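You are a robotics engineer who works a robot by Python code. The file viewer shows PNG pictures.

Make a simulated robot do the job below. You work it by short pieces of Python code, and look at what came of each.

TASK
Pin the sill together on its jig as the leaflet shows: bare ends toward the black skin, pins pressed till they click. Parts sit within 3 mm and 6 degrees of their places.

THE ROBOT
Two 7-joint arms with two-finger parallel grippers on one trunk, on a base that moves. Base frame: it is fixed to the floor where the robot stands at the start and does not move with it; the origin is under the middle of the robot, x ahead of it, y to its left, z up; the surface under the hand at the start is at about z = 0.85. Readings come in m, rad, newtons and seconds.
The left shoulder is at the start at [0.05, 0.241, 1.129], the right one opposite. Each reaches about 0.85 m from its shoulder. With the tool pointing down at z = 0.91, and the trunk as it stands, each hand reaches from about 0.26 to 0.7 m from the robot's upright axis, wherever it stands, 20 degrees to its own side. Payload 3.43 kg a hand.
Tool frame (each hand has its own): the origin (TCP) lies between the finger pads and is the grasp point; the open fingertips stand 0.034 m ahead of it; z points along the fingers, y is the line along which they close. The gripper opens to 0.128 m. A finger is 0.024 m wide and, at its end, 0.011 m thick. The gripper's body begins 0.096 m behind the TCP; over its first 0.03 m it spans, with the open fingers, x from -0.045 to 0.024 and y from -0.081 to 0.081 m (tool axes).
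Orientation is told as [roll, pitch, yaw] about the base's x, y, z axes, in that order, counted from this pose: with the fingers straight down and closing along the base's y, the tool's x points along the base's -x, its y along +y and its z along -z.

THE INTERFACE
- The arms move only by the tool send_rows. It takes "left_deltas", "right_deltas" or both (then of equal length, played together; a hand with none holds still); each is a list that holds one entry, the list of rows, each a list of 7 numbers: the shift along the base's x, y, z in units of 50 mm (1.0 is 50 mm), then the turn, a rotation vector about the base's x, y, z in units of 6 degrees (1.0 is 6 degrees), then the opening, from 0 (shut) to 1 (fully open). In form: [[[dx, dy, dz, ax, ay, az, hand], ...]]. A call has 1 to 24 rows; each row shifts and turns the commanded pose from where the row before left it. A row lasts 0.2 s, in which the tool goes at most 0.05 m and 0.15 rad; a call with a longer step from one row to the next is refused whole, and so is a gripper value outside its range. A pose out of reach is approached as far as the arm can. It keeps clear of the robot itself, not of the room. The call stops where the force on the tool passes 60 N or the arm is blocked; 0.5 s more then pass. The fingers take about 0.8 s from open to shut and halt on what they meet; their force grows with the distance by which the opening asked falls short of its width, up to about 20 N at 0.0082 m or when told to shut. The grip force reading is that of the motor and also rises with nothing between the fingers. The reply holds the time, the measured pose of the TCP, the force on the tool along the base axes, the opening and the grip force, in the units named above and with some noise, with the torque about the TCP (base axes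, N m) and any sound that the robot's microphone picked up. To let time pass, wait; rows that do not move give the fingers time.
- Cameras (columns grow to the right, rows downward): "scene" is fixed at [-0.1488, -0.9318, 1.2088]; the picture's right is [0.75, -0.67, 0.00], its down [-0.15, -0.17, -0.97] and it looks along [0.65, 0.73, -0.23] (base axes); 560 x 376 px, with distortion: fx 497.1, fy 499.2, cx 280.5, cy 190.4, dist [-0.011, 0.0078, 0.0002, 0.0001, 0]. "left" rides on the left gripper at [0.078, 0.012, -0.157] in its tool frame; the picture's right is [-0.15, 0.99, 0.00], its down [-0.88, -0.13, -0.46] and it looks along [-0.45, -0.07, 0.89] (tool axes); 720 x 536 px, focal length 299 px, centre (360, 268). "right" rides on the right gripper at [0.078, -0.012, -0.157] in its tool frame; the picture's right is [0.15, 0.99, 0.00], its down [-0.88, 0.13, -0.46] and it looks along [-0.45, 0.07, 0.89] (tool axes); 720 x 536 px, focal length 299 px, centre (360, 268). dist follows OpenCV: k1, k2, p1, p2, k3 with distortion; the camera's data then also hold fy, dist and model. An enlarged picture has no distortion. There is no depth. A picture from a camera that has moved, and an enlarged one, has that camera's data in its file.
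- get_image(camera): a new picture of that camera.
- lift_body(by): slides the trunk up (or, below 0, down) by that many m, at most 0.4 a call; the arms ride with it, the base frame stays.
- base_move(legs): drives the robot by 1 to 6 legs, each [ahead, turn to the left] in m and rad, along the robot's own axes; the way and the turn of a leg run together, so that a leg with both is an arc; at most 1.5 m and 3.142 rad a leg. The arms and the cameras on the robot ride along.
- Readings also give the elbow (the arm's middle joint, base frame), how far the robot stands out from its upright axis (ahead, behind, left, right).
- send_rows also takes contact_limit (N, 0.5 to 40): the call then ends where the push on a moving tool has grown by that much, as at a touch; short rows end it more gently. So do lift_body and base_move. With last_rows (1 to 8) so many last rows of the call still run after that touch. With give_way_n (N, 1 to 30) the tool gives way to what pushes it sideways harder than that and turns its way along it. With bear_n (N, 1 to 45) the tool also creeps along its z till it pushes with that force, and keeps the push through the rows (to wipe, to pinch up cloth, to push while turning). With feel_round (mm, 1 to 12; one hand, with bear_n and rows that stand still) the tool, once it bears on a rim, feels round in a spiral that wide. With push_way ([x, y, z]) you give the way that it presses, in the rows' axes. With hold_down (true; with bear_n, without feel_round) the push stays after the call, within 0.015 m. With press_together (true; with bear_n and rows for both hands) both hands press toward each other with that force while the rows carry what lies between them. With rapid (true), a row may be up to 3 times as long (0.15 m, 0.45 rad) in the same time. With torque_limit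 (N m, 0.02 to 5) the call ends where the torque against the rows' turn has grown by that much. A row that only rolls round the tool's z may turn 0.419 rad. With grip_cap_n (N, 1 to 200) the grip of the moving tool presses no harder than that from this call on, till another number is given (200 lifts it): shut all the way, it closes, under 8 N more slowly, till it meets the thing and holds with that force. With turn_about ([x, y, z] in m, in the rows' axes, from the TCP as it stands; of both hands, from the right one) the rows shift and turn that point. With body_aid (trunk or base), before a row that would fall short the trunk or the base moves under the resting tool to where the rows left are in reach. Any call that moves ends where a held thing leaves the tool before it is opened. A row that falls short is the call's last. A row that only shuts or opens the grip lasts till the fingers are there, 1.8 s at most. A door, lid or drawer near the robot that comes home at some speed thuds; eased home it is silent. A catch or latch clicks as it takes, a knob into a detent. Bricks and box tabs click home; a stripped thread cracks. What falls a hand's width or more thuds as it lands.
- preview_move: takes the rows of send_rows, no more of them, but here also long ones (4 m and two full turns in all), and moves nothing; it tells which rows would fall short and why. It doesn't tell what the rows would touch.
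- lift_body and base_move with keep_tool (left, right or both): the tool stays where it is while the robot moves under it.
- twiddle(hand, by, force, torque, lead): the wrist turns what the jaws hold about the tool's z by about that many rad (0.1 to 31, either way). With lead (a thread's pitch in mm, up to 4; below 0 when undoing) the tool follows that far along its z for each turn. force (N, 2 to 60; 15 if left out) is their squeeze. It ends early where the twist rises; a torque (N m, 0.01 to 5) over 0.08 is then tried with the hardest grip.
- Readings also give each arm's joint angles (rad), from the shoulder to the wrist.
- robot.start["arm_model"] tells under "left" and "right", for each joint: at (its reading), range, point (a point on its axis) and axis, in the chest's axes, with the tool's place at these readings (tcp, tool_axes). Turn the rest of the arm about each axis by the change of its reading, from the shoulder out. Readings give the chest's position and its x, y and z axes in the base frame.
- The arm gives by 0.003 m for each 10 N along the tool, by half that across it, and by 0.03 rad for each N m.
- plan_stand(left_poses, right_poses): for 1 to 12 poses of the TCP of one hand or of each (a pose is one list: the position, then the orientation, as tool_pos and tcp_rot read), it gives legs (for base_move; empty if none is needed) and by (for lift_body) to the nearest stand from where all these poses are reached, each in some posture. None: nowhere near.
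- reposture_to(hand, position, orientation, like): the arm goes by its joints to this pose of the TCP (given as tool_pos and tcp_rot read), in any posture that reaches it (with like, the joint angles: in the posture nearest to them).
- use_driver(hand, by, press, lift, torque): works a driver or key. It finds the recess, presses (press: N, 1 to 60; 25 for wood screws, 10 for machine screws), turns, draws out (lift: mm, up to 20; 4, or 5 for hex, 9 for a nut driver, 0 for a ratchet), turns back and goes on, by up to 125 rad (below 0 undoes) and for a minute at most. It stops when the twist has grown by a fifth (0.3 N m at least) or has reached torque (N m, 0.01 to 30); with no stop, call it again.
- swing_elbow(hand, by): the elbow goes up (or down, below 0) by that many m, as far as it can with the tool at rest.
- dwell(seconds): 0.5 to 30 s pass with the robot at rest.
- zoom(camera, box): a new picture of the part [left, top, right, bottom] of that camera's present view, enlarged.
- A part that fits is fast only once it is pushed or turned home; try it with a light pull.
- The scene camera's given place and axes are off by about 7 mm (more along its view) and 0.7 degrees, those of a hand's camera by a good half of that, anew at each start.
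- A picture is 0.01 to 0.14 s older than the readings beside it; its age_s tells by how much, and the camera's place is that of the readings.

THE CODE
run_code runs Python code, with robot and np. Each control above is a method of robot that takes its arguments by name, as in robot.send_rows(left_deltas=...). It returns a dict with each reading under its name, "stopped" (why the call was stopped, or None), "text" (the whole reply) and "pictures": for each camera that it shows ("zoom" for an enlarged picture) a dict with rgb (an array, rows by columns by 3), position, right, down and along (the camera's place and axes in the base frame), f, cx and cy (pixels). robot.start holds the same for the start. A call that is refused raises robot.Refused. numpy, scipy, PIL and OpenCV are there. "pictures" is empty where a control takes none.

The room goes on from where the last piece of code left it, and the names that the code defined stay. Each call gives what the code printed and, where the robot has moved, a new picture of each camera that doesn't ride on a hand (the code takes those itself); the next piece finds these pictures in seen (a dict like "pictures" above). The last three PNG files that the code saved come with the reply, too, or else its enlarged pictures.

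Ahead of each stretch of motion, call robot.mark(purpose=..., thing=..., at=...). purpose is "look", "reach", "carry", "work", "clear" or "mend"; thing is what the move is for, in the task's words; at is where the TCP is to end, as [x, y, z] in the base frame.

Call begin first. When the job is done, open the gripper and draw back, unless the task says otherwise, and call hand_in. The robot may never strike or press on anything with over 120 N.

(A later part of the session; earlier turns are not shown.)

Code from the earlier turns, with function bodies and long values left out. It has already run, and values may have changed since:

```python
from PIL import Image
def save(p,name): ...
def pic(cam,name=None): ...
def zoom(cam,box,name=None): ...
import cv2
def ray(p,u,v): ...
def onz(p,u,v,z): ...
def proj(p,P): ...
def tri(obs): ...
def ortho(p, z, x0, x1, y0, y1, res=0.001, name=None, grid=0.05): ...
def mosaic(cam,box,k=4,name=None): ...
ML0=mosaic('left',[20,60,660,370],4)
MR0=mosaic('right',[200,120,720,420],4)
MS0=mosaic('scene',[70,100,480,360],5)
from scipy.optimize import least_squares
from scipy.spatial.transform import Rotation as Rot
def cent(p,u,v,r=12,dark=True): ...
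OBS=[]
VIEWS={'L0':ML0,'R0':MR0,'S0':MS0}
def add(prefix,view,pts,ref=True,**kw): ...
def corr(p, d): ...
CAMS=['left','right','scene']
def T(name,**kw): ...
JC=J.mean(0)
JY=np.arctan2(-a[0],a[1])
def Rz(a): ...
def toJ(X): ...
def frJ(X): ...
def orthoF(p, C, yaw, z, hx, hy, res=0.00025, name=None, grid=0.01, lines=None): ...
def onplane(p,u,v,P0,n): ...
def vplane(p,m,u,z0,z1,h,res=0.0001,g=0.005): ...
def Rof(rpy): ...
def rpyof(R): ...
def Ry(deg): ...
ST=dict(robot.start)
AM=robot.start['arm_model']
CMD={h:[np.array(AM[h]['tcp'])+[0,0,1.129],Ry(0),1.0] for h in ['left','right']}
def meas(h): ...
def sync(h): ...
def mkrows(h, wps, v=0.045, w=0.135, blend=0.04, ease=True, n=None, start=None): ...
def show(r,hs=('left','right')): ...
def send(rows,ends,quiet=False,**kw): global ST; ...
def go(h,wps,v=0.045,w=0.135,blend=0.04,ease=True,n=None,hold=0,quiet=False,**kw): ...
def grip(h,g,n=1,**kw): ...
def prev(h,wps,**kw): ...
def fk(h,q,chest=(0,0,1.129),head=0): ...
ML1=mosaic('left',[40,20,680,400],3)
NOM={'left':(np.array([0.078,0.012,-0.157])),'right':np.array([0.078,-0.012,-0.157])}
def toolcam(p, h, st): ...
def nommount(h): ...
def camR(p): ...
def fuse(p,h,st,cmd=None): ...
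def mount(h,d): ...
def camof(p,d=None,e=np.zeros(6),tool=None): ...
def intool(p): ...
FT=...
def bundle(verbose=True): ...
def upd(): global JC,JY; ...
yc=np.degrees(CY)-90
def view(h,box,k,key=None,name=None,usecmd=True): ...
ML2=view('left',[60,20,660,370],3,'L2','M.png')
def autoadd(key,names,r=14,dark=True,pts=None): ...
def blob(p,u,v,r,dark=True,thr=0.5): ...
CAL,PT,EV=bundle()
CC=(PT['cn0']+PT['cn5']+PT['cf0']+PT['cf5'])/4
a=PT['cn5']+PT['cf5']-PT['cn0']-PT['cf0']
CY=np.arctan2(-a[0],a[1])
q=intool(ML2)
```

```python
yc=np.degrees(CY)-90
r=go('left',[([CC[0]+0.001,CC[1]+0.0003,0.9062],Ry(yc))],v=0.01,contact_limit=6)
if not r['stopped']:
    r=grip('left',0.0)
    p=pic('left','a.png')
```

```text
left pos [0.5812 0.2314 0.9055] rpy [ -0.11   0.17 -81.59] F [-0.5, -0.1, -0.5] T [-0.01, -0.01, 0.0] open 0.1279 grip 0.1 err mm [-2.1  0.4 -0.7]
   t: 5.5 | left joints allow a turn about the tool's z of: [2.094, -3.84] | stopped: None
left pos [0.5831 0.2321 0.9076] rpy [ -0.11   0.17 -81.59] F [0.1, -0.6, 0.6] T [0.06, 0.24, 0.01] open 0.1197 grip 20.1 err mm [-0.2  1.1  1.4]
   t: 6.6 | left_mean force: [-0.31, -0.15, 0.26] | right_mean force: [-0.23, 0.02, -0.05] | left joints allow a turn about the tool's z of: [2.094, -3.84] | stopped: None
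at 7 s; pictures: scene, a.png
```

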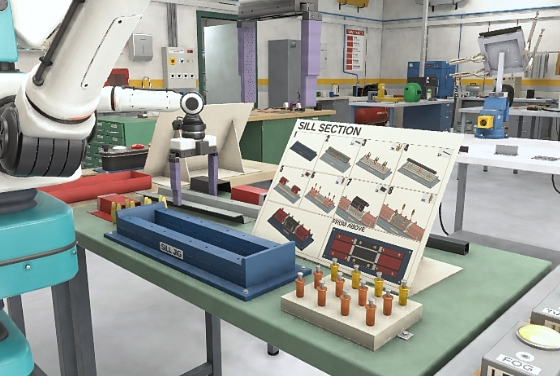

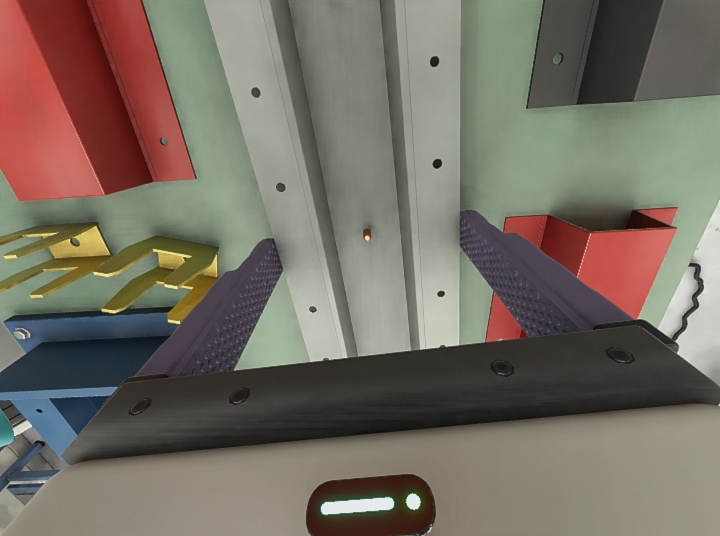

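```python
robot.mark(purpose='carry',thing='grey inner channel',at=[JC[0],JC[1],0.935])
r=go('left',[(CMD['left'][0]+[0,0,0.045],)],v=0.02)
def holesin(p,model,guess,r=22,tool=True,dark=True,verbose=True,dof=6):
    # fit the pose of a part with known hole positions; guess=(t,R) in the tool frame (or base)
    q=intool(p) if tool else camof(p);t,R_=guess;H,W=p['rgb'].shape[:2]
    M=[];U=[]
    for m in model:
        u,v=proj(q,R_@np.array(m)+t)
        if r+2<u<W-r-2 and r+2<v<H-r-2:
            c=blob(p,u,v,r,dark)
            if c is not None:M.append(m);U.append(c)
    return fitpose(q,M,U,guess,verbose)
def fitpose(q,M,U,guess,verbose=True,sig=[.01,.01,.01,.1,.1,.1]):
    t,R_=guess;M=np.array(M);U=np.array(U)
    f=lambda x:np.r_[((proj(q,M@(Rot.from_rotvec(x[3:]).as_matrix()@R_).T+t+x[:3])-U)/0.5).ravel(),x/np.array(sig)]
    s=least_squares(f,np.zeros(6),x_scale=0.001);x=s.x
    if verbose:print(len(M),'pts res',np.round(s.fun[:-6]*.5,1),'shift mm',np.round(x[:3]*1000,2),'rot deg',np.round(np.degrees(x[3:]),2))
    return t+x[:3],Rot.from_rotvec(x[3:]).as_matrix()@R_
HY=[-.185,-.095,-.045,.045,.095,.185]
HOLES=[(sx*0.047,y,0) for sx in(-1,1) for y in HY]
RPT=Ry(-90).T   # part axes in the tool frame when the hand's yaw is the part's yaw - 90
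p=view('left',[200,20,520,370],3,None,'M.png')
inh=holesin(p,[h for h in HOLES if -.09<h[1]<.1],(np.array([0,0,0.030]),RPT),r=28);print(inh[0])
```

```text
left pos [0.5831 0.2317 0.9515] rpy [  0.    -0.06 -81.47] F [0.7, -0.2, -11.1] T [0.02, 0.02, 0.02] open 0.1197 grip 19.7 err mm [-0.2  0.7  0.3]
   t: 8.4 | left joints allow a turn about the tool's z of: [2.094, -3.84] | stopped: None
6 pts res [ 0.1  0.5  2.6 -1.8 -2.2  0.   0.1  0.2  0.   0.5 -0.2  0.7] shift mm [-0.81 -0.05 -0.97] rot deg [ 0.67 -0.32  0.15]
[-0.0008 -0.      0.029 ]
at 8 s; pictures: scene, M.png
```

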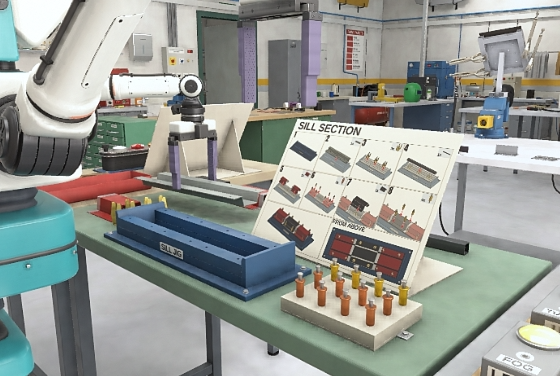

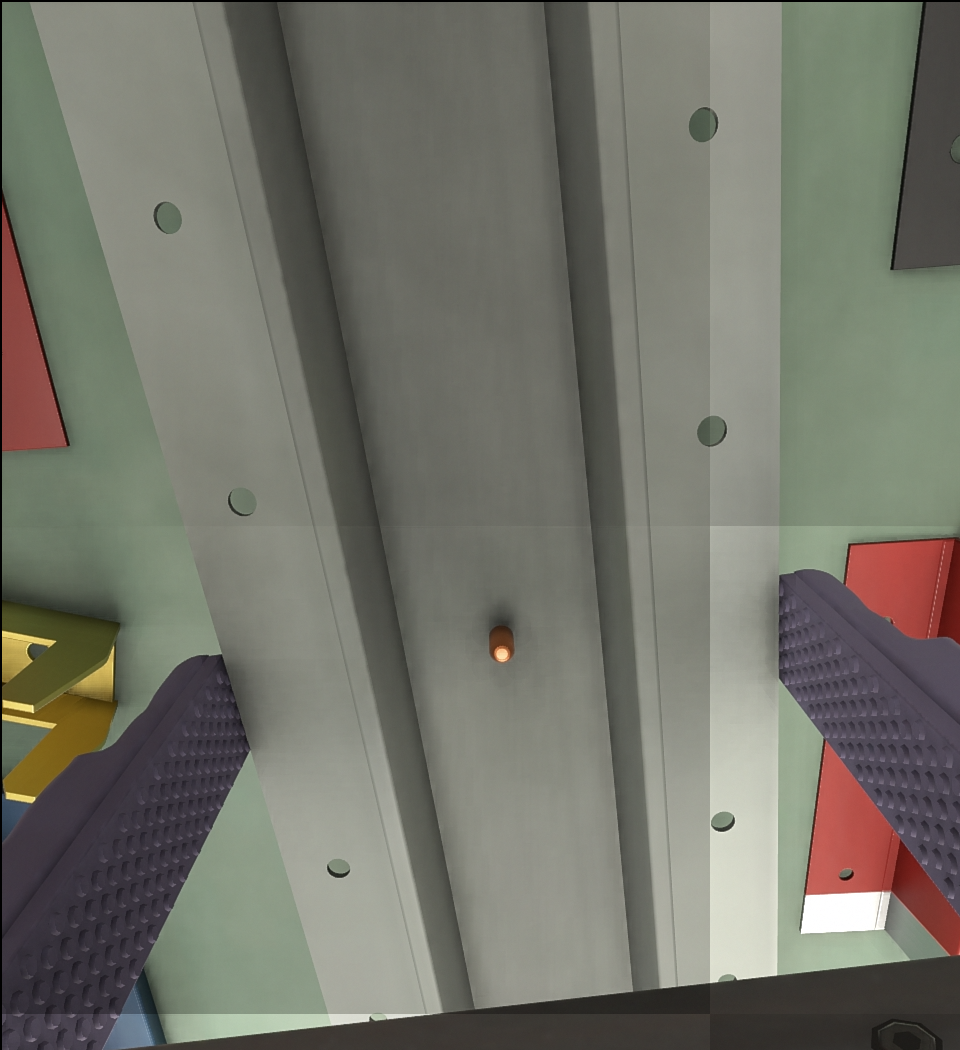

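```python
yj=np.degrees(JY)-90
r=go('left',[([0.575,0.228,1.0],),([0.43,0.15,1.0],Ry(yj+1.5)),([JC[0],JC[1],0.985],Ry(yj))],v=0.035,blend=0.06)
ML3=view('left',[100,20,620,370],3,'L3','M.png')
MR3=view('right',[360,125,720,290],4,'R3','M2.png')
```

```text
left pos [ 0.3809 -0.0838  0.9849] rpy [  0.11  -0.11 -86.06] F [-1.0, 0.1, -11.2] T [-0.04, -0.02, -0.01] open 0.1197 grip 19.5 err mm [-0.3  0.2 -0.1]
   t: 12.0 | left joints allow a turn about the tool's z of: [2.967, -3.316] | stopped: None
at 12 s; pictures: scene, M.png, M2.png
```

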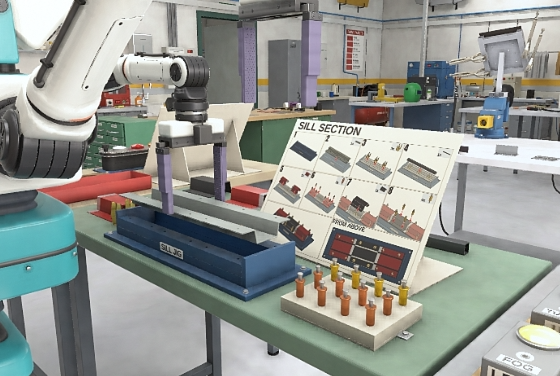

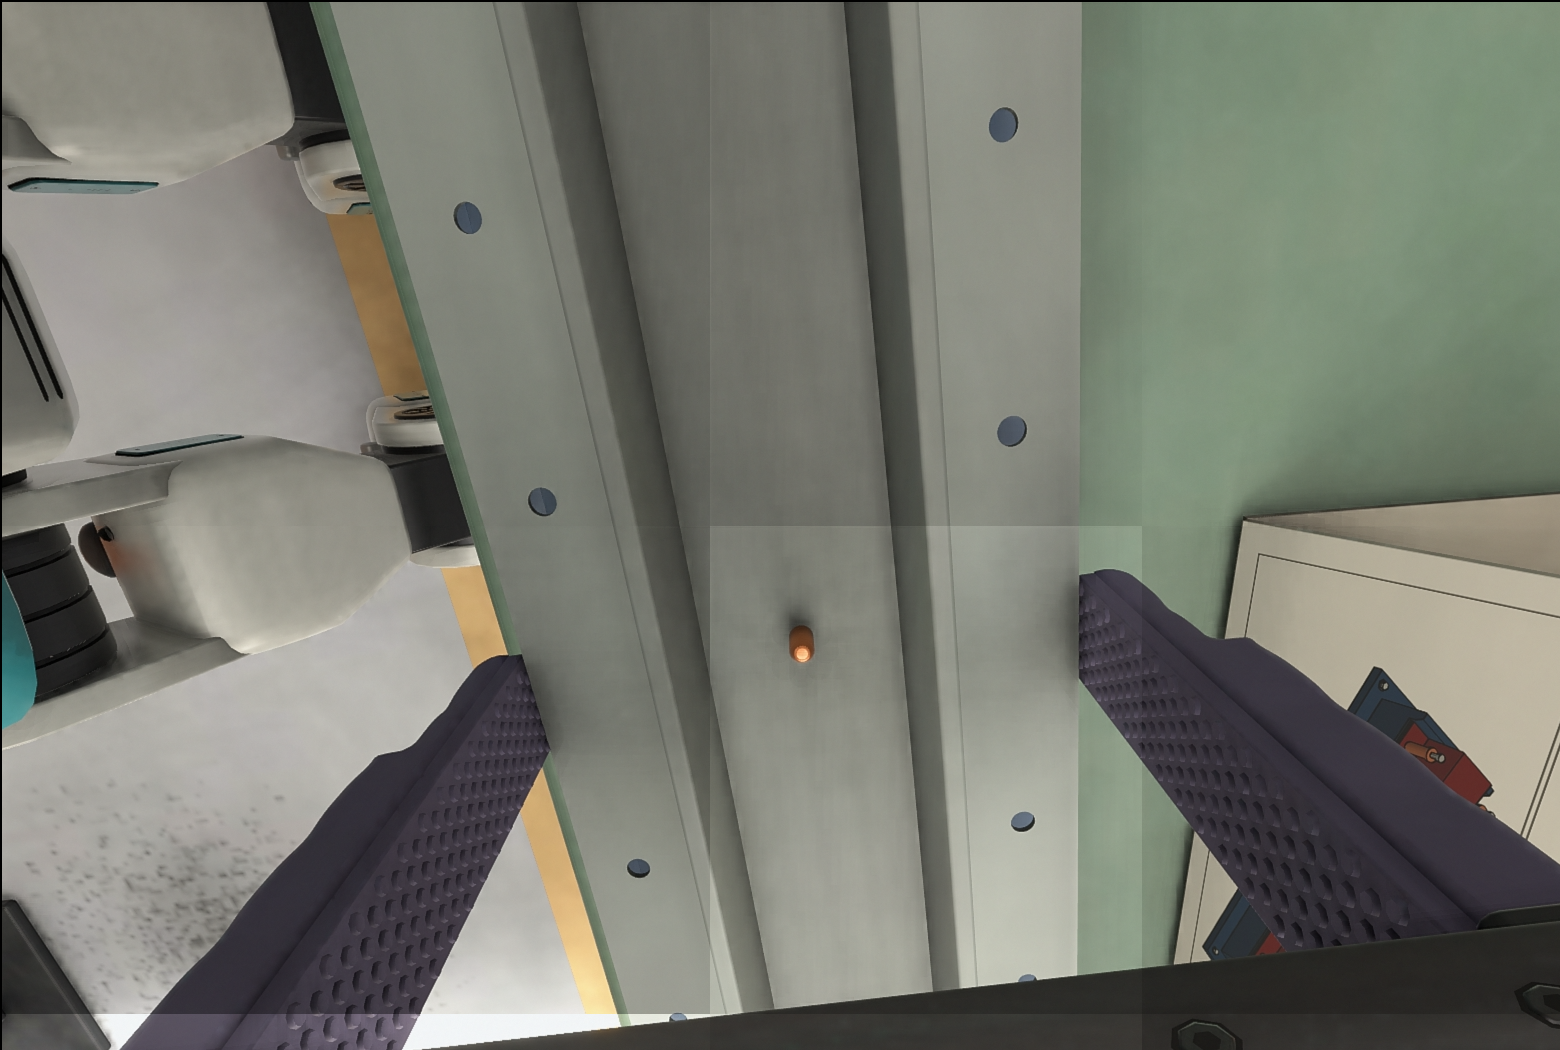

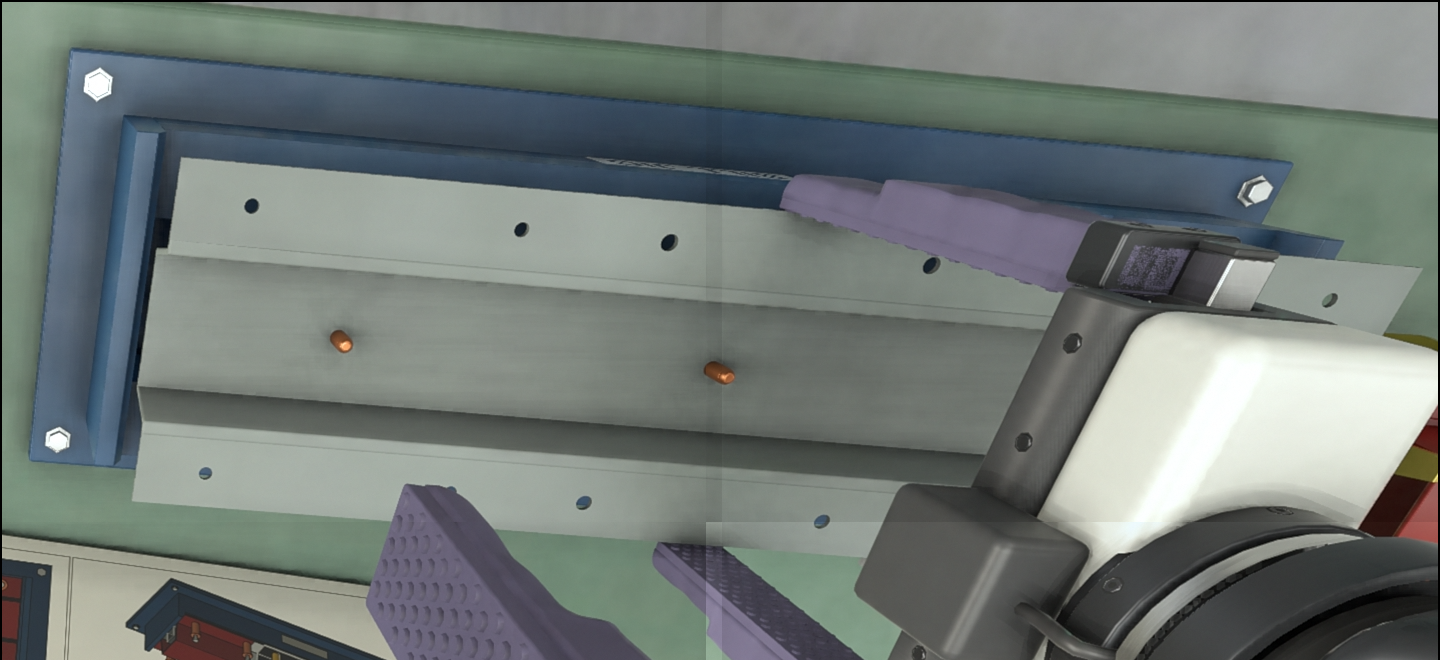

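```python
MS3=mosaic('scene',[95,150,320,300],5,'M.png')
VIEWS['S3']=MS3
for i,h in enumerate(HOLES):print(i,proj(camof(MS3),frJ(np.array(h)+[0,0,0.056])).round(0),end=' ')
```

```text
0 [712. 389.] 1 [552. 340.] 2 [472. 315.] 3 [341. 275.] 4 [275. 254.] 5 [166. 221.] 6 [901. 336.] 7 [740. 293.] 8 [659. 271.] 9 [526. 236.] 10 [458. 218.] 11 [346. 188.]
at 12 s; pictures: M.png
```

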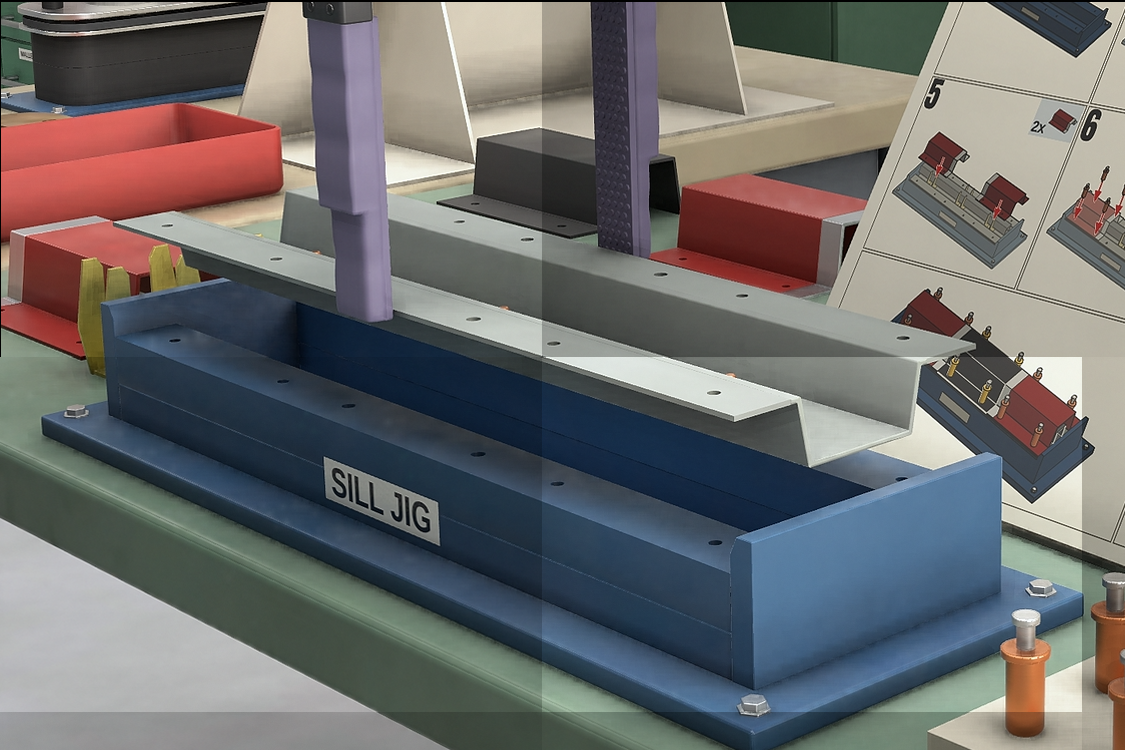

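```python
add('hn','S3',[(714,392),(554,343),(473,319),None,(276,259),(167,226)]);add('hf','S3',[(903,338),(742,296),(661,274),(527,239),(460,222)])
add('hn','R3',[(251.5,206),(521.5,229.5),(669,242),(931.5,265),None,(1329.5,300)],False);add('hf','R3',[(205,473),(584,502.5),None,None],False)
OBS[:]=[o for o in OBS if not(o[1]=='R3' and o[0]=='hf1')]
add('hf','R3',[None,None,(584,502.5),(822,521.5)],False)
add('hn','L3',[None,None,(638.5,868),(542.3,501.7),(467.7,217.7)],False);add('hf','L3',[None,None,(1022.7,821),(1011.8,431),(1003.3,124.5)],False)
# the right camera has not moved since R0, nor the scene camera: tie them by the jig's bolts and holes
add('jb','R3',[(98,84),(57.5,439.5),(1257,190)],False);add('jb','R0',[(738,104.5),(697.5,460),(1896,211)],False);add('jb','L0',[(599,420),None,(1749,141)],False);add('jb','S0',[(879,952),(1166,836),(201,658)],False);add('jb','S3',[(754,702),(1041,586),(76,408)],False)
add('jn','S3',[(716,542),(557,484),(478,454),(348,405),(283,381),(175,341)])
CAL,PT,EV=bundle();upd()
for n in sorted(PT):
    if n[0]=='h':print(n,toJ(PT[n])*1000)
print(EV)
```

```text
rms 0.2589462146909096 1.0416524788684 finger [-0.0004 -0.0005  0.001 ] ft res [-0.1883  1.593   0.6315 -0.5249 -0.181   1.695   0.0696 -1.6259  0.4111 -1.7184  0.1549  2.2876 -0.3874 -0.7402  0.0373 -0.5717]
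{'left': array([-0.0056,  0.0005,  0.0047, -0.0015,  0.0022, -0.0008]), 'right': array([-0.0026, -0.0016,  0.0018,  0.0068, -0.0001, -0.0041]), 'scene': array([-0.0014, -0.0008, -0.0074,  0.0042,  0.0066,  0.0017])}
{'L0': array([-0.1, -0.1, -0.1, -0.1, -0.2, -0.6]), 'R0': array([ 0.1,  0. ,  0. , -0.4,  0.1,  0.2]), 'S0': array([ 0.,  0.,  0., -0.,  0., -0.]), 'L1': array([ 0.2, -0. , -0.4, -0.4,  0.4, -0.1]), 'L2': array([-0.1, -0. ,  0.3,  0.5, -0.7,  0.9]), 'L3': array([-0.2,  0.2,  0.1,  0.1,  0.1, -0.2]), 'R3': array([ 0.1, -0.1,  0.1,  0.5,  0.1, -0.2]), 'S3': array([-0., -0.,  0.,  0., -0.,  0.])}
jig [ 0.3812 -0.084   0.9   ] 3.879557496682642 0.3698436968331128 [0.8997 0.9003 0.8999 0.9003]
hf0 [  46.7784 -186.1053   55.5941]
hf2 [ 46.9421 -45.8469  55.1031]
hf3 [46.8925 44.3371 54.7173]
hf4 [46.8246 94.4034 54.4772]
hn0 [ -47.143  -185.9579   55.065 ]
hn1 [-47.1667 -95.8723  54.9683]
hn2 [-47.2402 -45.9565  54.7948]
hn3 [-47.2113  44.3159  54.3999]
hn4 [-47.1685  94.3093  54.2328]
hn5 [-47.1623 184.1987  54.0402]
{'L0': array([-0.0001, -0.0001, -0.0001, -0.0001, -0.0002, -0.0006]), 'R0': array([ 0.0001,  0.    ,  0.    , -0.0004,  0.0001,  0.0002]), 'S0': array([ 0.,  0.,  0., -0.,  0., -0.]), 'L1': array([ 0.0002, -0.    , -0.0004, -0.0004,  0.0004, -0.0001]), 'L2': array([-0.0001, -0.    ,  0.0003,  0.0005, -0.0007,  0.0009]), 'L3': array([-0.0002,  0.0002,  0.0001,  0.0001,  0.0001, -0.0002]), 'R3': array([ 0.0001, -0.0001,  0.0001,  0.0005,  0.0001, -0.0002]), 'S3': array([-0., -0.,  0.,  0., -0.,  0.])}
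at 12 s; pictures: none, as the robot has not moved
```

```python
tgt=CMD['left'][0]+Rz(JY)@[0.0002,0.0008,0]
r=go('left',[([tgt[0],tgt[1],0.949],)],v=0.02)
r=go('left',[([tgt[0],tgt[1],0.9315],)],v=0.004,contact_limit=5)
z=zoom('right',[365,135,465,255],'z1.png');z=zoom('scene',[100,190,220,270],'z2.png')
```

```text
left pos [ 0.3812 -0.0824  0.9504] rpy [  0.    -0.34 -86.12] F [0.8, 1.3, -9.0] T [-0.12, 0.03, -0.08] open 0.1197 grip 19.7 err mm [-0.1  0.8  1.4]
   t: 13.2 | left joints allow a turn about the tool's z of: [2.967, -3.142] | stopped: None
left pos [ 0.381  -0.0835  0.9482] rpy [  0.23   0.29 -86.  ] F [0.3, 1.8, -10.5] T [0.15, -0.01, -0.08] open 0.1197 grip 19.7 err mm [0. 0. 0.]
   t: 14.2 | left joints allow a turn about the tool's z of: [2.967, -3.142] | stopped in row 3 (left hand): the force on the tool changed by as much as was asked; the commanded pose now lies on the row's line, as far along as the tool got | stopped: stopped in row 3 (left hand): the force on the tool changed by as much as was asked; the commanded pose now lies on the row's line, as far along as the tool got
at 14 s; pictures: scene, z1.png, z2.png
```

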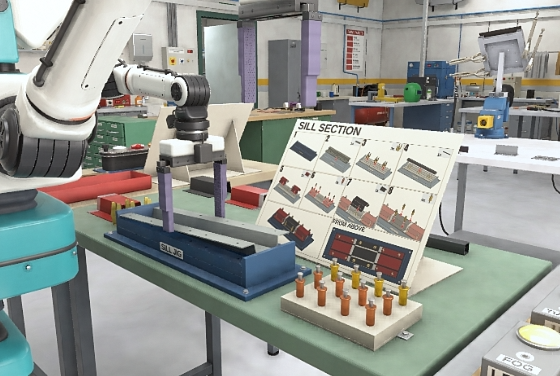

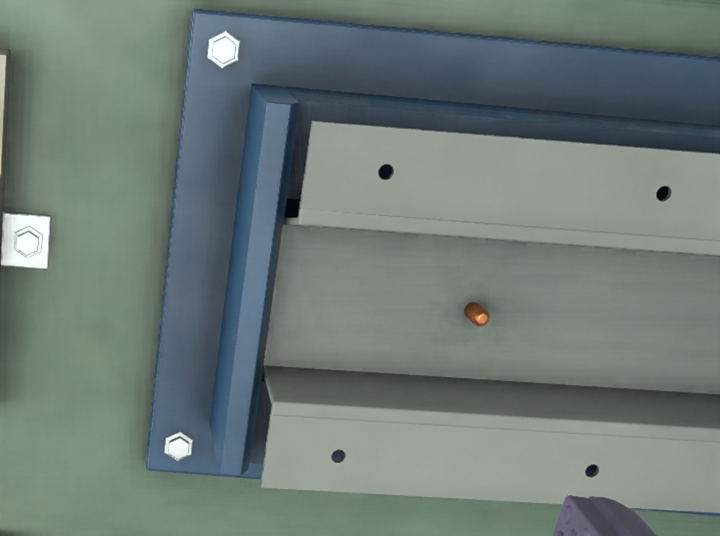

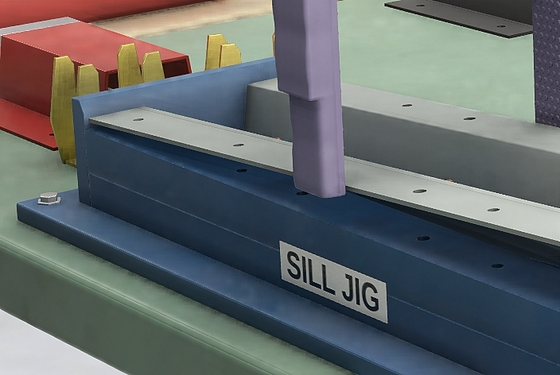

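```python
MS4=mosaic('scene',[95,180,320,300],5,'M.png');MS4['cam']='scene'
MR4=view('right',[360,125,720,290],4,None,'M2.png')
ML4=view('left',[200,20,520,370],3,None,'M3.png')
```

```text
at 14 s; pictures: M.png, M2.png, M3.png
```

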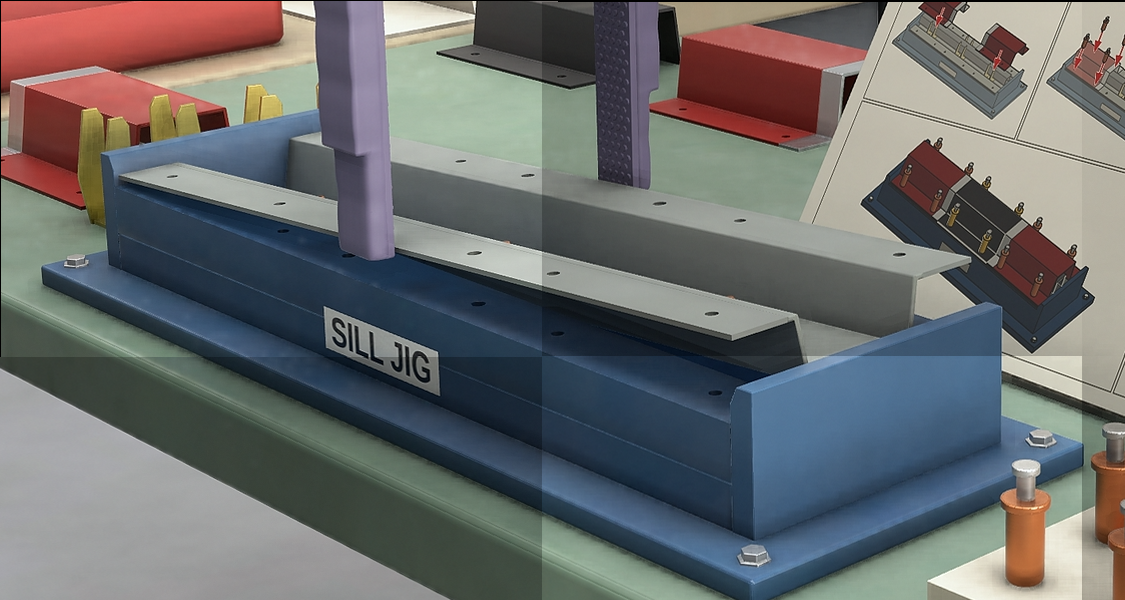

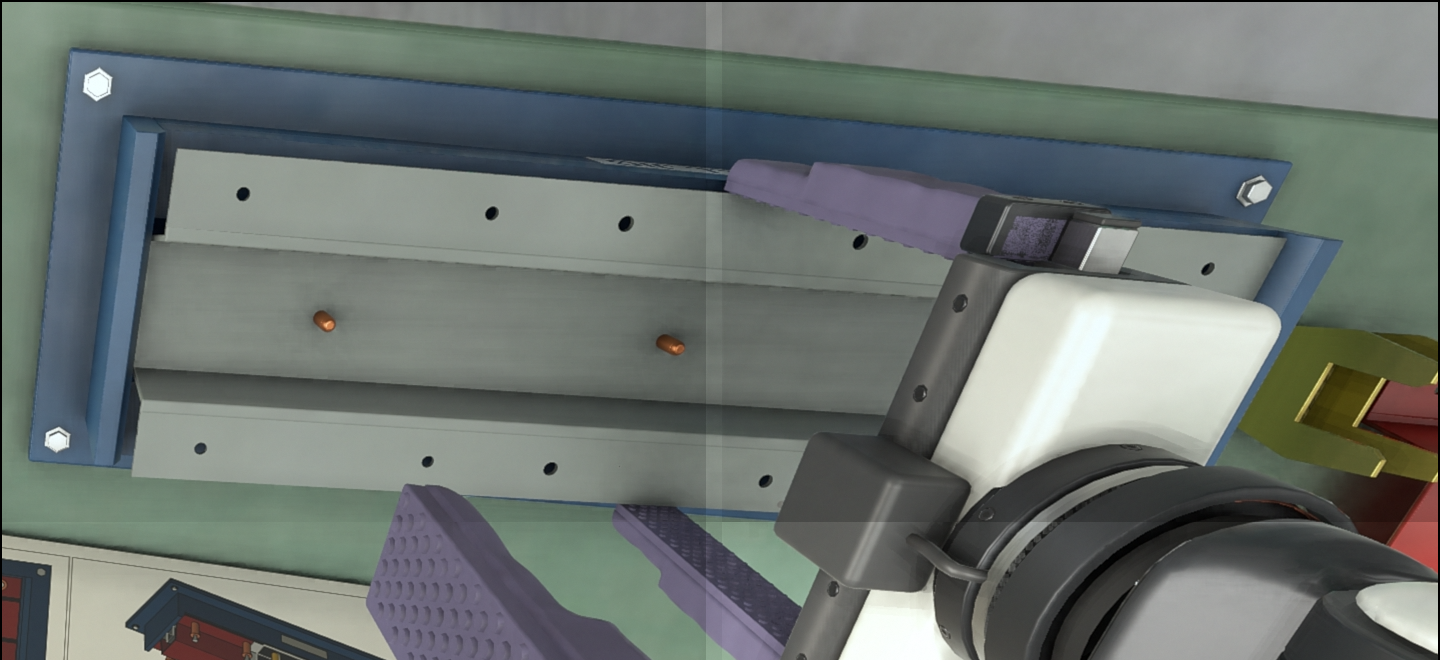

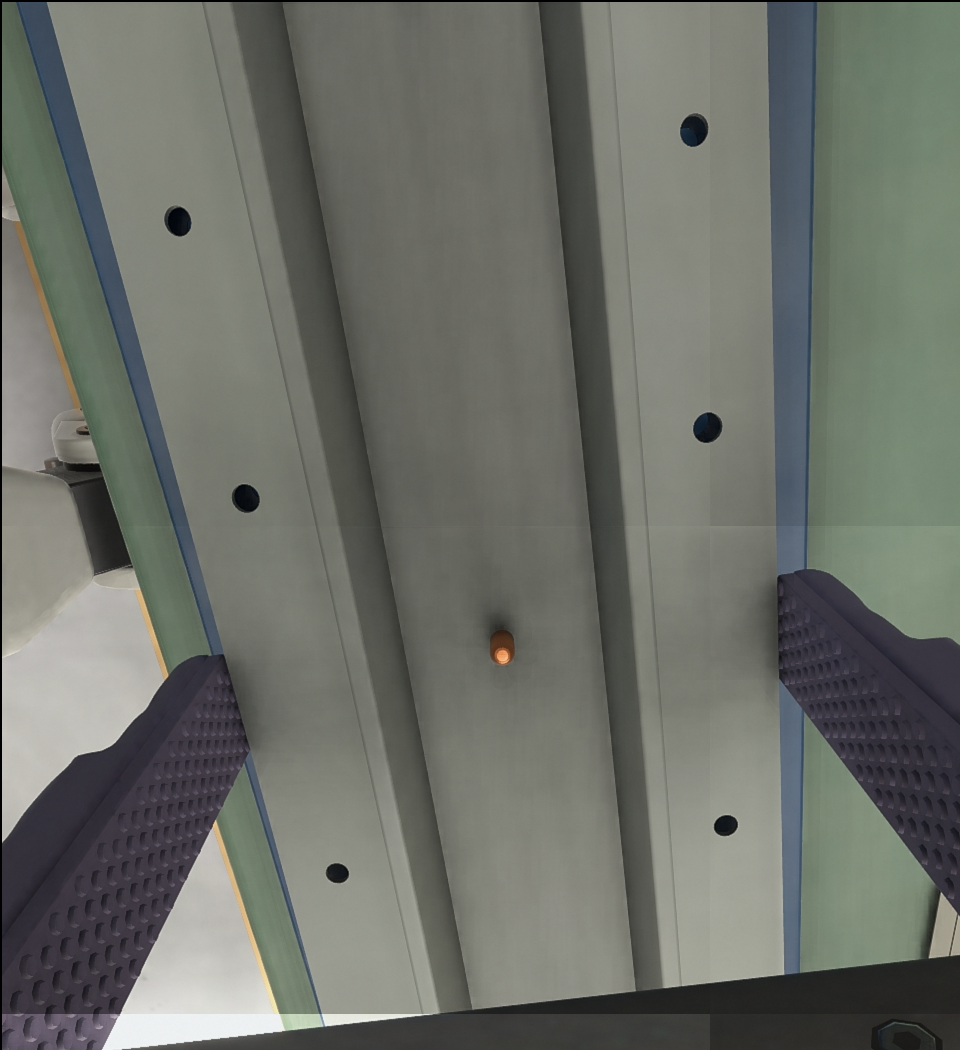

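```python
S4=camof(MS4);R4=camof(MR4,tool=MR0['tool'],e=EV['R0'])
for n,s,rr in [('n0',(712,314),(243,194)),('n1',(554,273),(492,213)),('n2',(474,253),(626,223.5)),('n5',(172,176),(1207.5,269)),('f0',(899,255),(200.5,448.5)),('f1',(740,220),(427.5,461.5)),('f2',(660,203),(550,468.5)),('f3',(527,175),(766,481))]:
    X,e=tri([(S4,*cent(MS4,*s)),(R4,*rr)]);print(n,toJ(X)*1000,e)
print('flange corner n-',toJ(tri([(S4,733,334),(R4,177,149)])[0])*1000)
print('flange corner f-',toJ(tri([(S4,970,257),(R4,132,476)])[0])*1000)
inh=holesin(ML4,[h for h in HOLES if -.09<h[1]<.1],(np.array([0,0,0.030]),RPT),r=32);print(inh[0])
# end plates
S0c=camof(MS0);R0c=camof(MR0,e=EV['R0']);L0c=camof(ML0,e=EV['L0'])
for nm,pp,uv in [('rail/plate -',L0c,(651,528)),('rail/plate -',L0c,(725,680)),('+',L0c,(1721,280)),('+',L0c,(1736,458)),('+',R0c,(1869,333)),('+',R0c,(1786,487)),('-R',R0c,(795,238)),('-R',R0c,(772,402))]:print(nm,toJ(onz(pp,*uv,JC[2]))*1000)
z=zoom('scene',[232,235,302,282],'z1.png');z=zoom('right',[385,150,430,183.5],'z2.png')
```

```text
n0 [ -47.2367 -184.0033   28.7701] [array([-0.1, -0. ]), array([-0.1,  0.1])]
n1 [-47.4733 -94.1135  23.4975] [array([-0.4, -0. ]), array([-0.4,  0.3])]
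n2 [-47.5453 -44.2745  20.6162] [array([-0.5, -0.1]), array([-0.5,  0.4])]
n5 [-48.0103 184.8548   7.2041] [array([-0.3, -0.1]), array([-0.5,  0.2])]
f0 [  46.9719 -183.6531   29.0194] [array([ 0., -0.]), array([ 0., -0.])]
f1 [ 46.7815 -93.8669  23.7669] [array([-0.4,  0. ]), array([-0.3,  0.2])]
f2 [ 46.5671 -44.022   20.8527] [array([-0.2, -0. ]), array([-0.2,  0.1])]
f3 [46.4571 46.0596 15.5228] [array([-0.6, -0.1]), array([-0.7,  0.4])]
flange corner n- [ -60.0313 -209.4762   30.5077]
flange corner f- [  59.848  -208.3676   30.3525]
6 pts res [ 0.   0.   0.2  0.1 -0.1 -0.1 -0.1  0.1  0.  -0.1 -0.1  0. ] shift mm [-0.49 -0.07  0.28] rot deg [-0.22 -3.97  0.05]
[-0.0005 -0.0001  0.0303]
rail/plate - [ -32.2453 -209.4399    0.    ]
rail/plate - [  32.4621 -209.436     0.    ]
+ [-31.7262 209.5413   0.    ]
+ [ 32.0764 210.3173   0.    ]
+ [-31.6592 209.6685   0.    ]
+ [ 32.3604 210.551    0.    ]
-R [ -31.7323 -209.2132    0.    ]
-R [  32.0267 -209.2259    0.    ]
at 14 s; pictures: z1.png, z2.png
```

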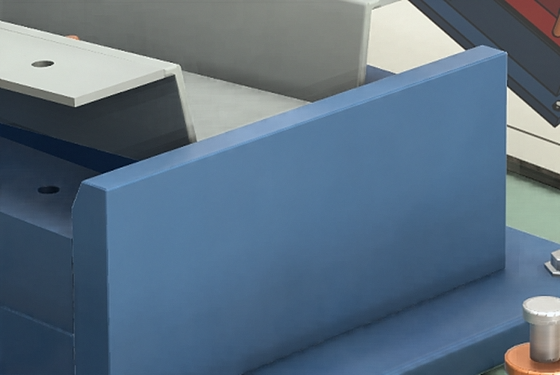

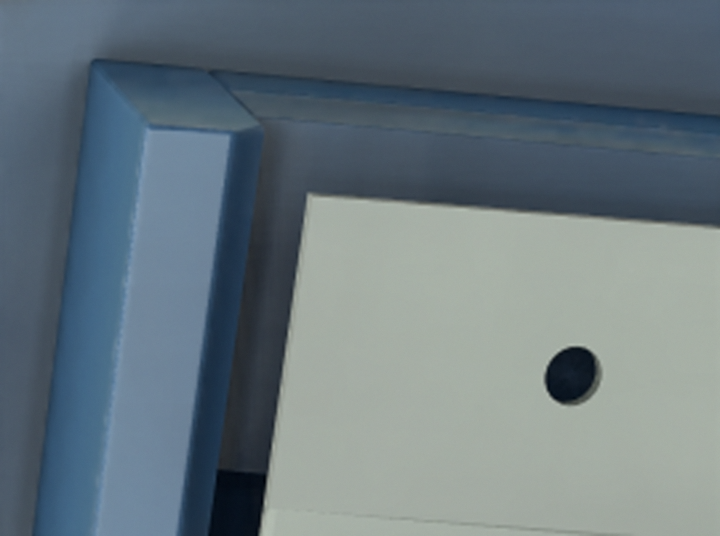

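```python
ims=[]
for q,yy in [(L0c,-0.21),(L0c,0.21),(R0c,0.21)]:
    im=orthoF(q,frJ([0,yy,0]),JY,JC[2],0.07,0.02,0.0002,grid=0.005)
    ims.append(im)
    g=orthoF(q,frJ([0,yy,0]),JY,JC[2],0.07,0.004,0.0001,grid=0).astype(float).sum(2)
    for x0,x1 in[(100,350),(1050,1300)]:
        pr=g[x0:x1].mean(0);d=np.abs(np.gradient(cv2.GaussianBlur(pr[None],(0,0),2)[0]));i=d[5:-5].argmax()+5
        print(yy,'edge',round((yy+0.004-i*0.0001)*1000,2),round(d[i],1))
for yy in [-0.21,0.21]:
    g=orthoF(L0c,np.r_[CC[:2],0]+Rz(CY)@[0,yy,0],CY,CC[2],0.07,0.004,0.0001,grid=0).astype(float).sum(2)
    for x0,x1 in[(130,350),(1050,1270)]:
        pr=g[x0:x1].mean(0);d=np.abs(np.gradient(cv2.GaussianBlur(pr[None],(0,0),2)[0]));i=d[5:-5].argmax()+5
        print('chan',yy,'edge',round((yy+0.004-i*0.0001)*1000,2),round(d[i],1))
ims.append(vplane(S0c,frJ([-0.0627,0.2125,0]),Rz(JY)@np.array([0,-1.,0]),0.87,0.94,0.02,0.0001))
Image.fromarray(np.hstack([i[:700] for i in ims])).save('o1.png')
```

```text
-0.21 edge -210.5 13.9
-0.21 edge -210.3 11.9
0.21 edge 210.8 3.4
0.21 edge 210.6 7.4
0.21 edge 211.0 3.3
0.21 edge 210.9 4.0
chan -0.21 edge -210.1 21.7
chan -0.21 edge -210.1 26.2
chan 0.21 edge 210.3 13.5
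chan 0.21 edge 210.1 17.4
at 14 s; pictures: o1.png
```

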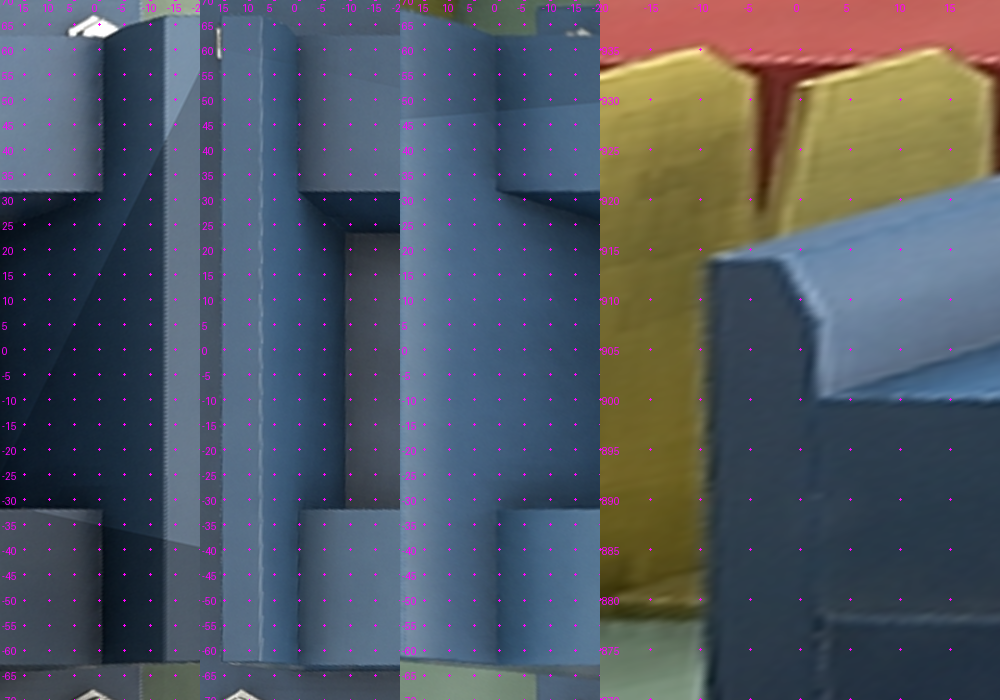

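```python
CMD['left'][0]=np.array([tgt[0],tgt[1],0.9478]);CMD['left'][1]=Ry(yj)
r=go('left',[([tgt[0],tgt[1]+0.0001,0.9335],)],v=0.003,contact_limit=14,hold=2)
z=zoom('scene',[100,190,320,300],'z2.png')
```

```text
left pos [ 0.3806 -0.0842  0.9362] rpy [  0.     0.57 -86.06] F [-0.7, 2.4, -7.8] T [0.2, 0.09, 0.04] open 0.1197 grip 20.1 err mm [-0.7 -1.1  2.7]
   t: 16.2 | left_mean force: [-0.21, 3.79, -8.09] | right_mean force: [0.18, 0.05, 0.02] | left joints allow a turn about the tool's z of: [2.967, -3.142] | stopped: None
at 16 s; pictures: scene, z2.png
```

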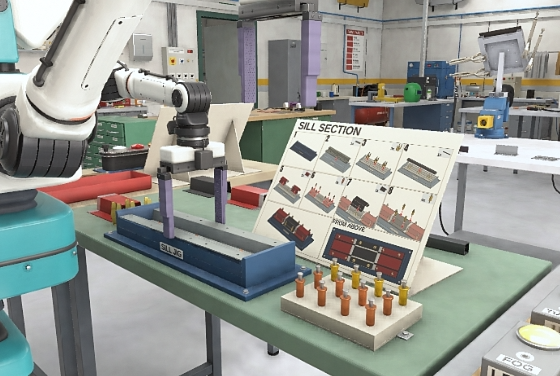

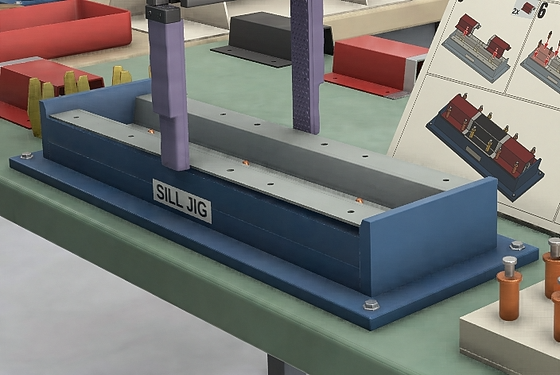

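```python
def chanpose(z0=0.005,idx=(0,1,2,5,6,7,8,9)):
    a=mosaic('scene',[95,180,320,300],5);b=view('right',[360,125,720,290],4)
    Sq=camof(a);Rq=camof(b,tool=MR0['tool'],e=EV['R0']);out=[]
    for i in idx:
        X=frJ(np.array(HOLES[i])+[0,0,z0]);s=blob(a,*proj(Sq,X),r=20);rr=blob(b,*proj(Rq,X),r=18)
        if s and rr:
            Y,e=tri([(Sq,*s),(Rq,*rr)]);print(i,np.round((toJ(Y)-HOLES[i])*1000,2),np.abs(e).max())
    return a,b
a,b=chanpose(0.005);save(b,'M.png')
```

```text
0 [-0.83 -0.38  7.68] 0.2
1 [-0.9  -0.4   6.67] 0.1
2 [-0.86 -0.35  5.92] 0.2
6 [-0.84 -0.28  7.67] 0.2
7 [-0.82 -0.36  6.58] 0.2
8 [-0.82 -0.22  5.8 ] 0.1
9 [-0.66 -0.16  4.48] 0.3
at 16 s; pictures: M.png
```

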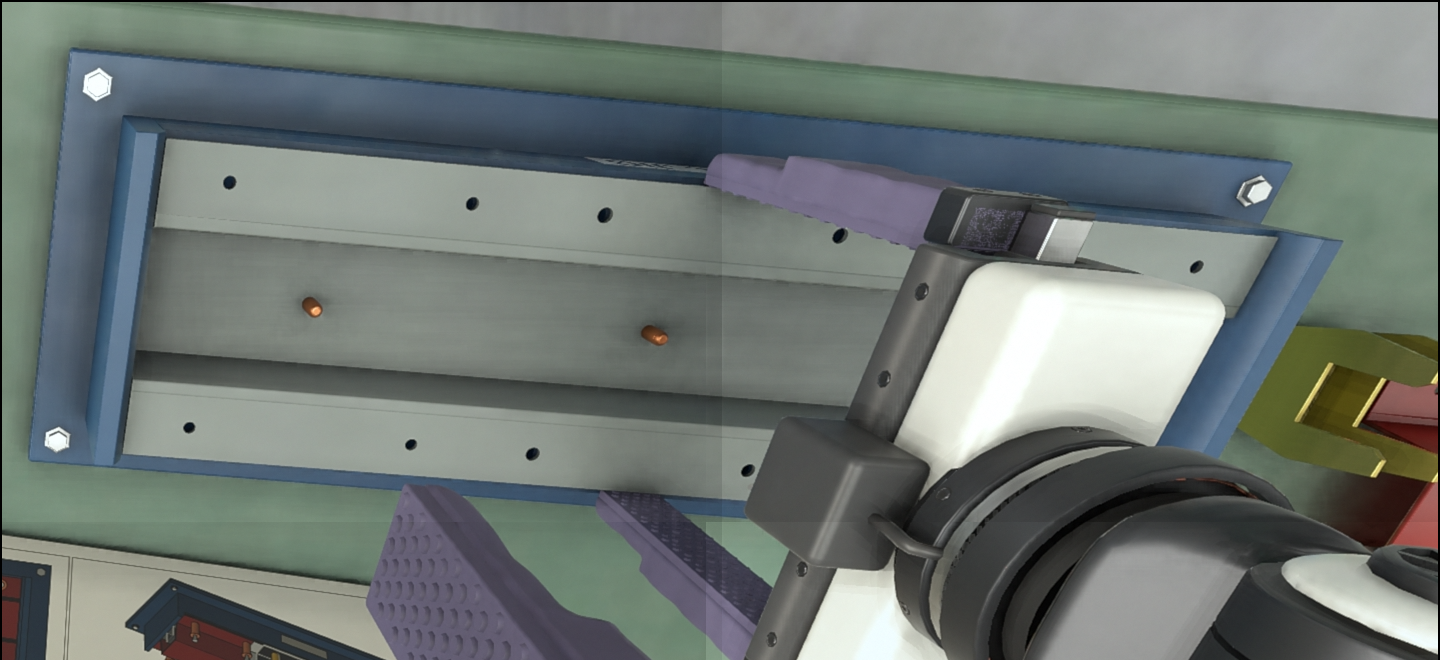

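```python
r=go('left',[(CMD['left'][0]+[0.0008,0.0006,-0.0013],)],n=2,hold=1)
a,b=chanpose(0.004)
```

```text
left pos [ 0.3809 -0.083   0.9348] rpy [  0.06   0.23 -86.17] F [-0.3, -1.0, -10.1] T [0.04, 0.0, -0.04] open 0.1197 grip 19.9 err mm [-1.2 -0.5  2.6]
   t: 17.4 | left joints allow a turn about the tool's z of: [2.967, -3.142] | stopped: None
0 [0.2  0.67 4.33] 0.7
1 [0.22 0.63 3.89] 0.7
2 [0.31 0.63 3.79] 0.7
6 [0.41 0.75 4.28] 0.5
7 [0.41 0.78 3.76] 0.5
8 [0.4  0.71 3.6 ] 0.7
9 [0.47 0.65 3.24] 0.8
at 17 s; pictures: scene, 177_zoom.png, 178_zoom.png, 179_zoom.png
```

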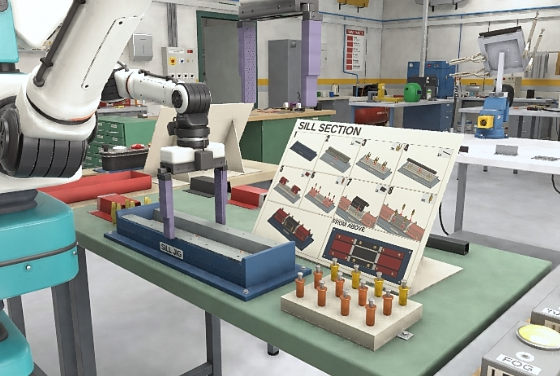

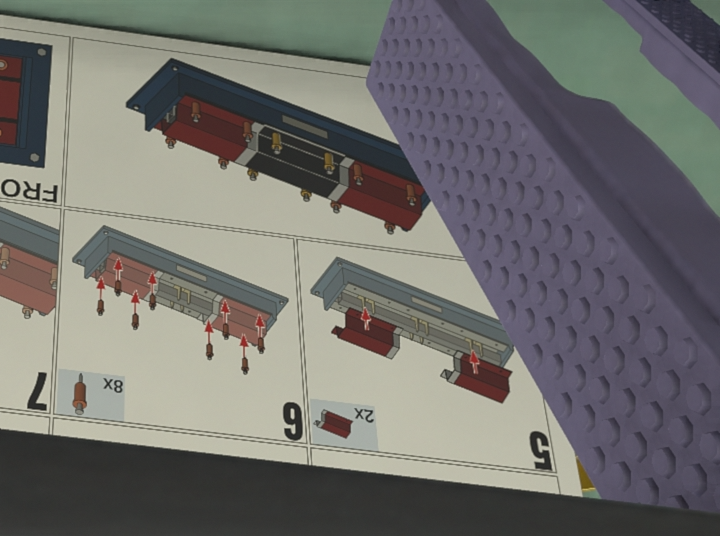

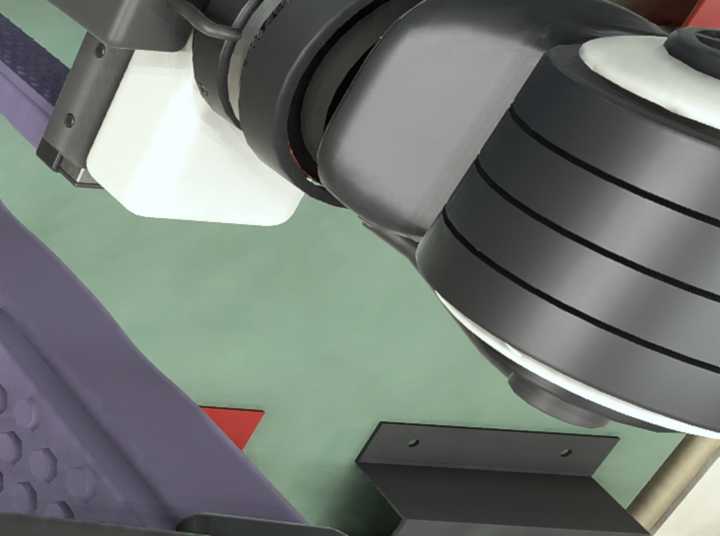

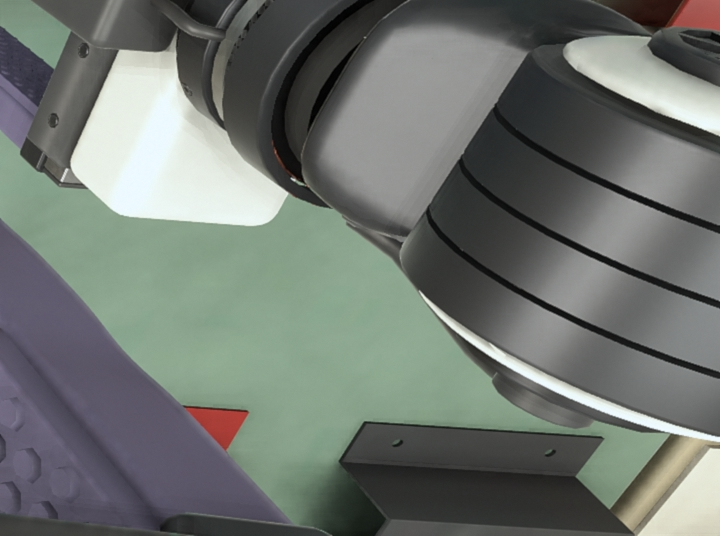

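```python
robot.mark(purpose='clear',thing='grey inner channel',at=[JC[0],JC[1],0.99])
r=grip('left',1.0)
a,b=chanpose(0.002)
LB=view('left',[0,0,240,420],3,None,'M.png')
q=intool(ML1)
for uv in [(1277,573),(1320,567),(1345,580),(1380,612),(1412,635),(1455,636),(1560,708),(1680,795),(1820,888),(1712,912)]:print(uv,onplane(q,*uv,[0.012,0,0],[1,0,0])*1000)
p=pic('right','b.png')
```

```text
left pos [ 0.381  -0.0832  0.9351] rpy [  0.06   0.23 -86.17] F [-0.6, -0.5, -0.1] T [-0.01, -0.04, -0.04] open 0.1284 grip 0.0 err mm [-1.1 -0.7  2.9]
   t: 18.2 | left_mean force: [0.02, -0.2, -3.75] | right_mean force: [0.16, -0.13, -0.08] | left joints allow a turn about the tool's z of: [2.967, -3.142] | stopped: None
0 [0.26 0.67 1.54] 0.2
1 [0.35 0.85 1.75] 0.1
2 [0.48 0.76 1.9 ] 0.1
6 [0.37 0.7  1.57] 0.3
7 [0.53 0.74 1.66] 0.1
8 [0.54 0.78 1.8 ] 0.1
9 [0.63 0.79 1.96] 0.0
(1277, 573) [12.     64.7777 32.8464]
(1320, 567) [12.     73.7326 32.7525]
(1345, 580) [12.     75.1599 22.7386]
(1380, 612) [12.     74.1708  3.4414]
(1412, 635) [12.     74.5403 -8.7081]
(1455, 636) [ 12.      80.3395 -11.511 ]
(1560, 708) [ 12.      80.7894 -40.1787]
(1680, 795) [ 12.      80.5165 -63.8612]
(1820, 888) [ 12.      81.2457 -81.869 ]
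(1712, 912) [ 12.      70.035  -83.4639]
at 18 s; pictures: scene, M.png, b.png
```

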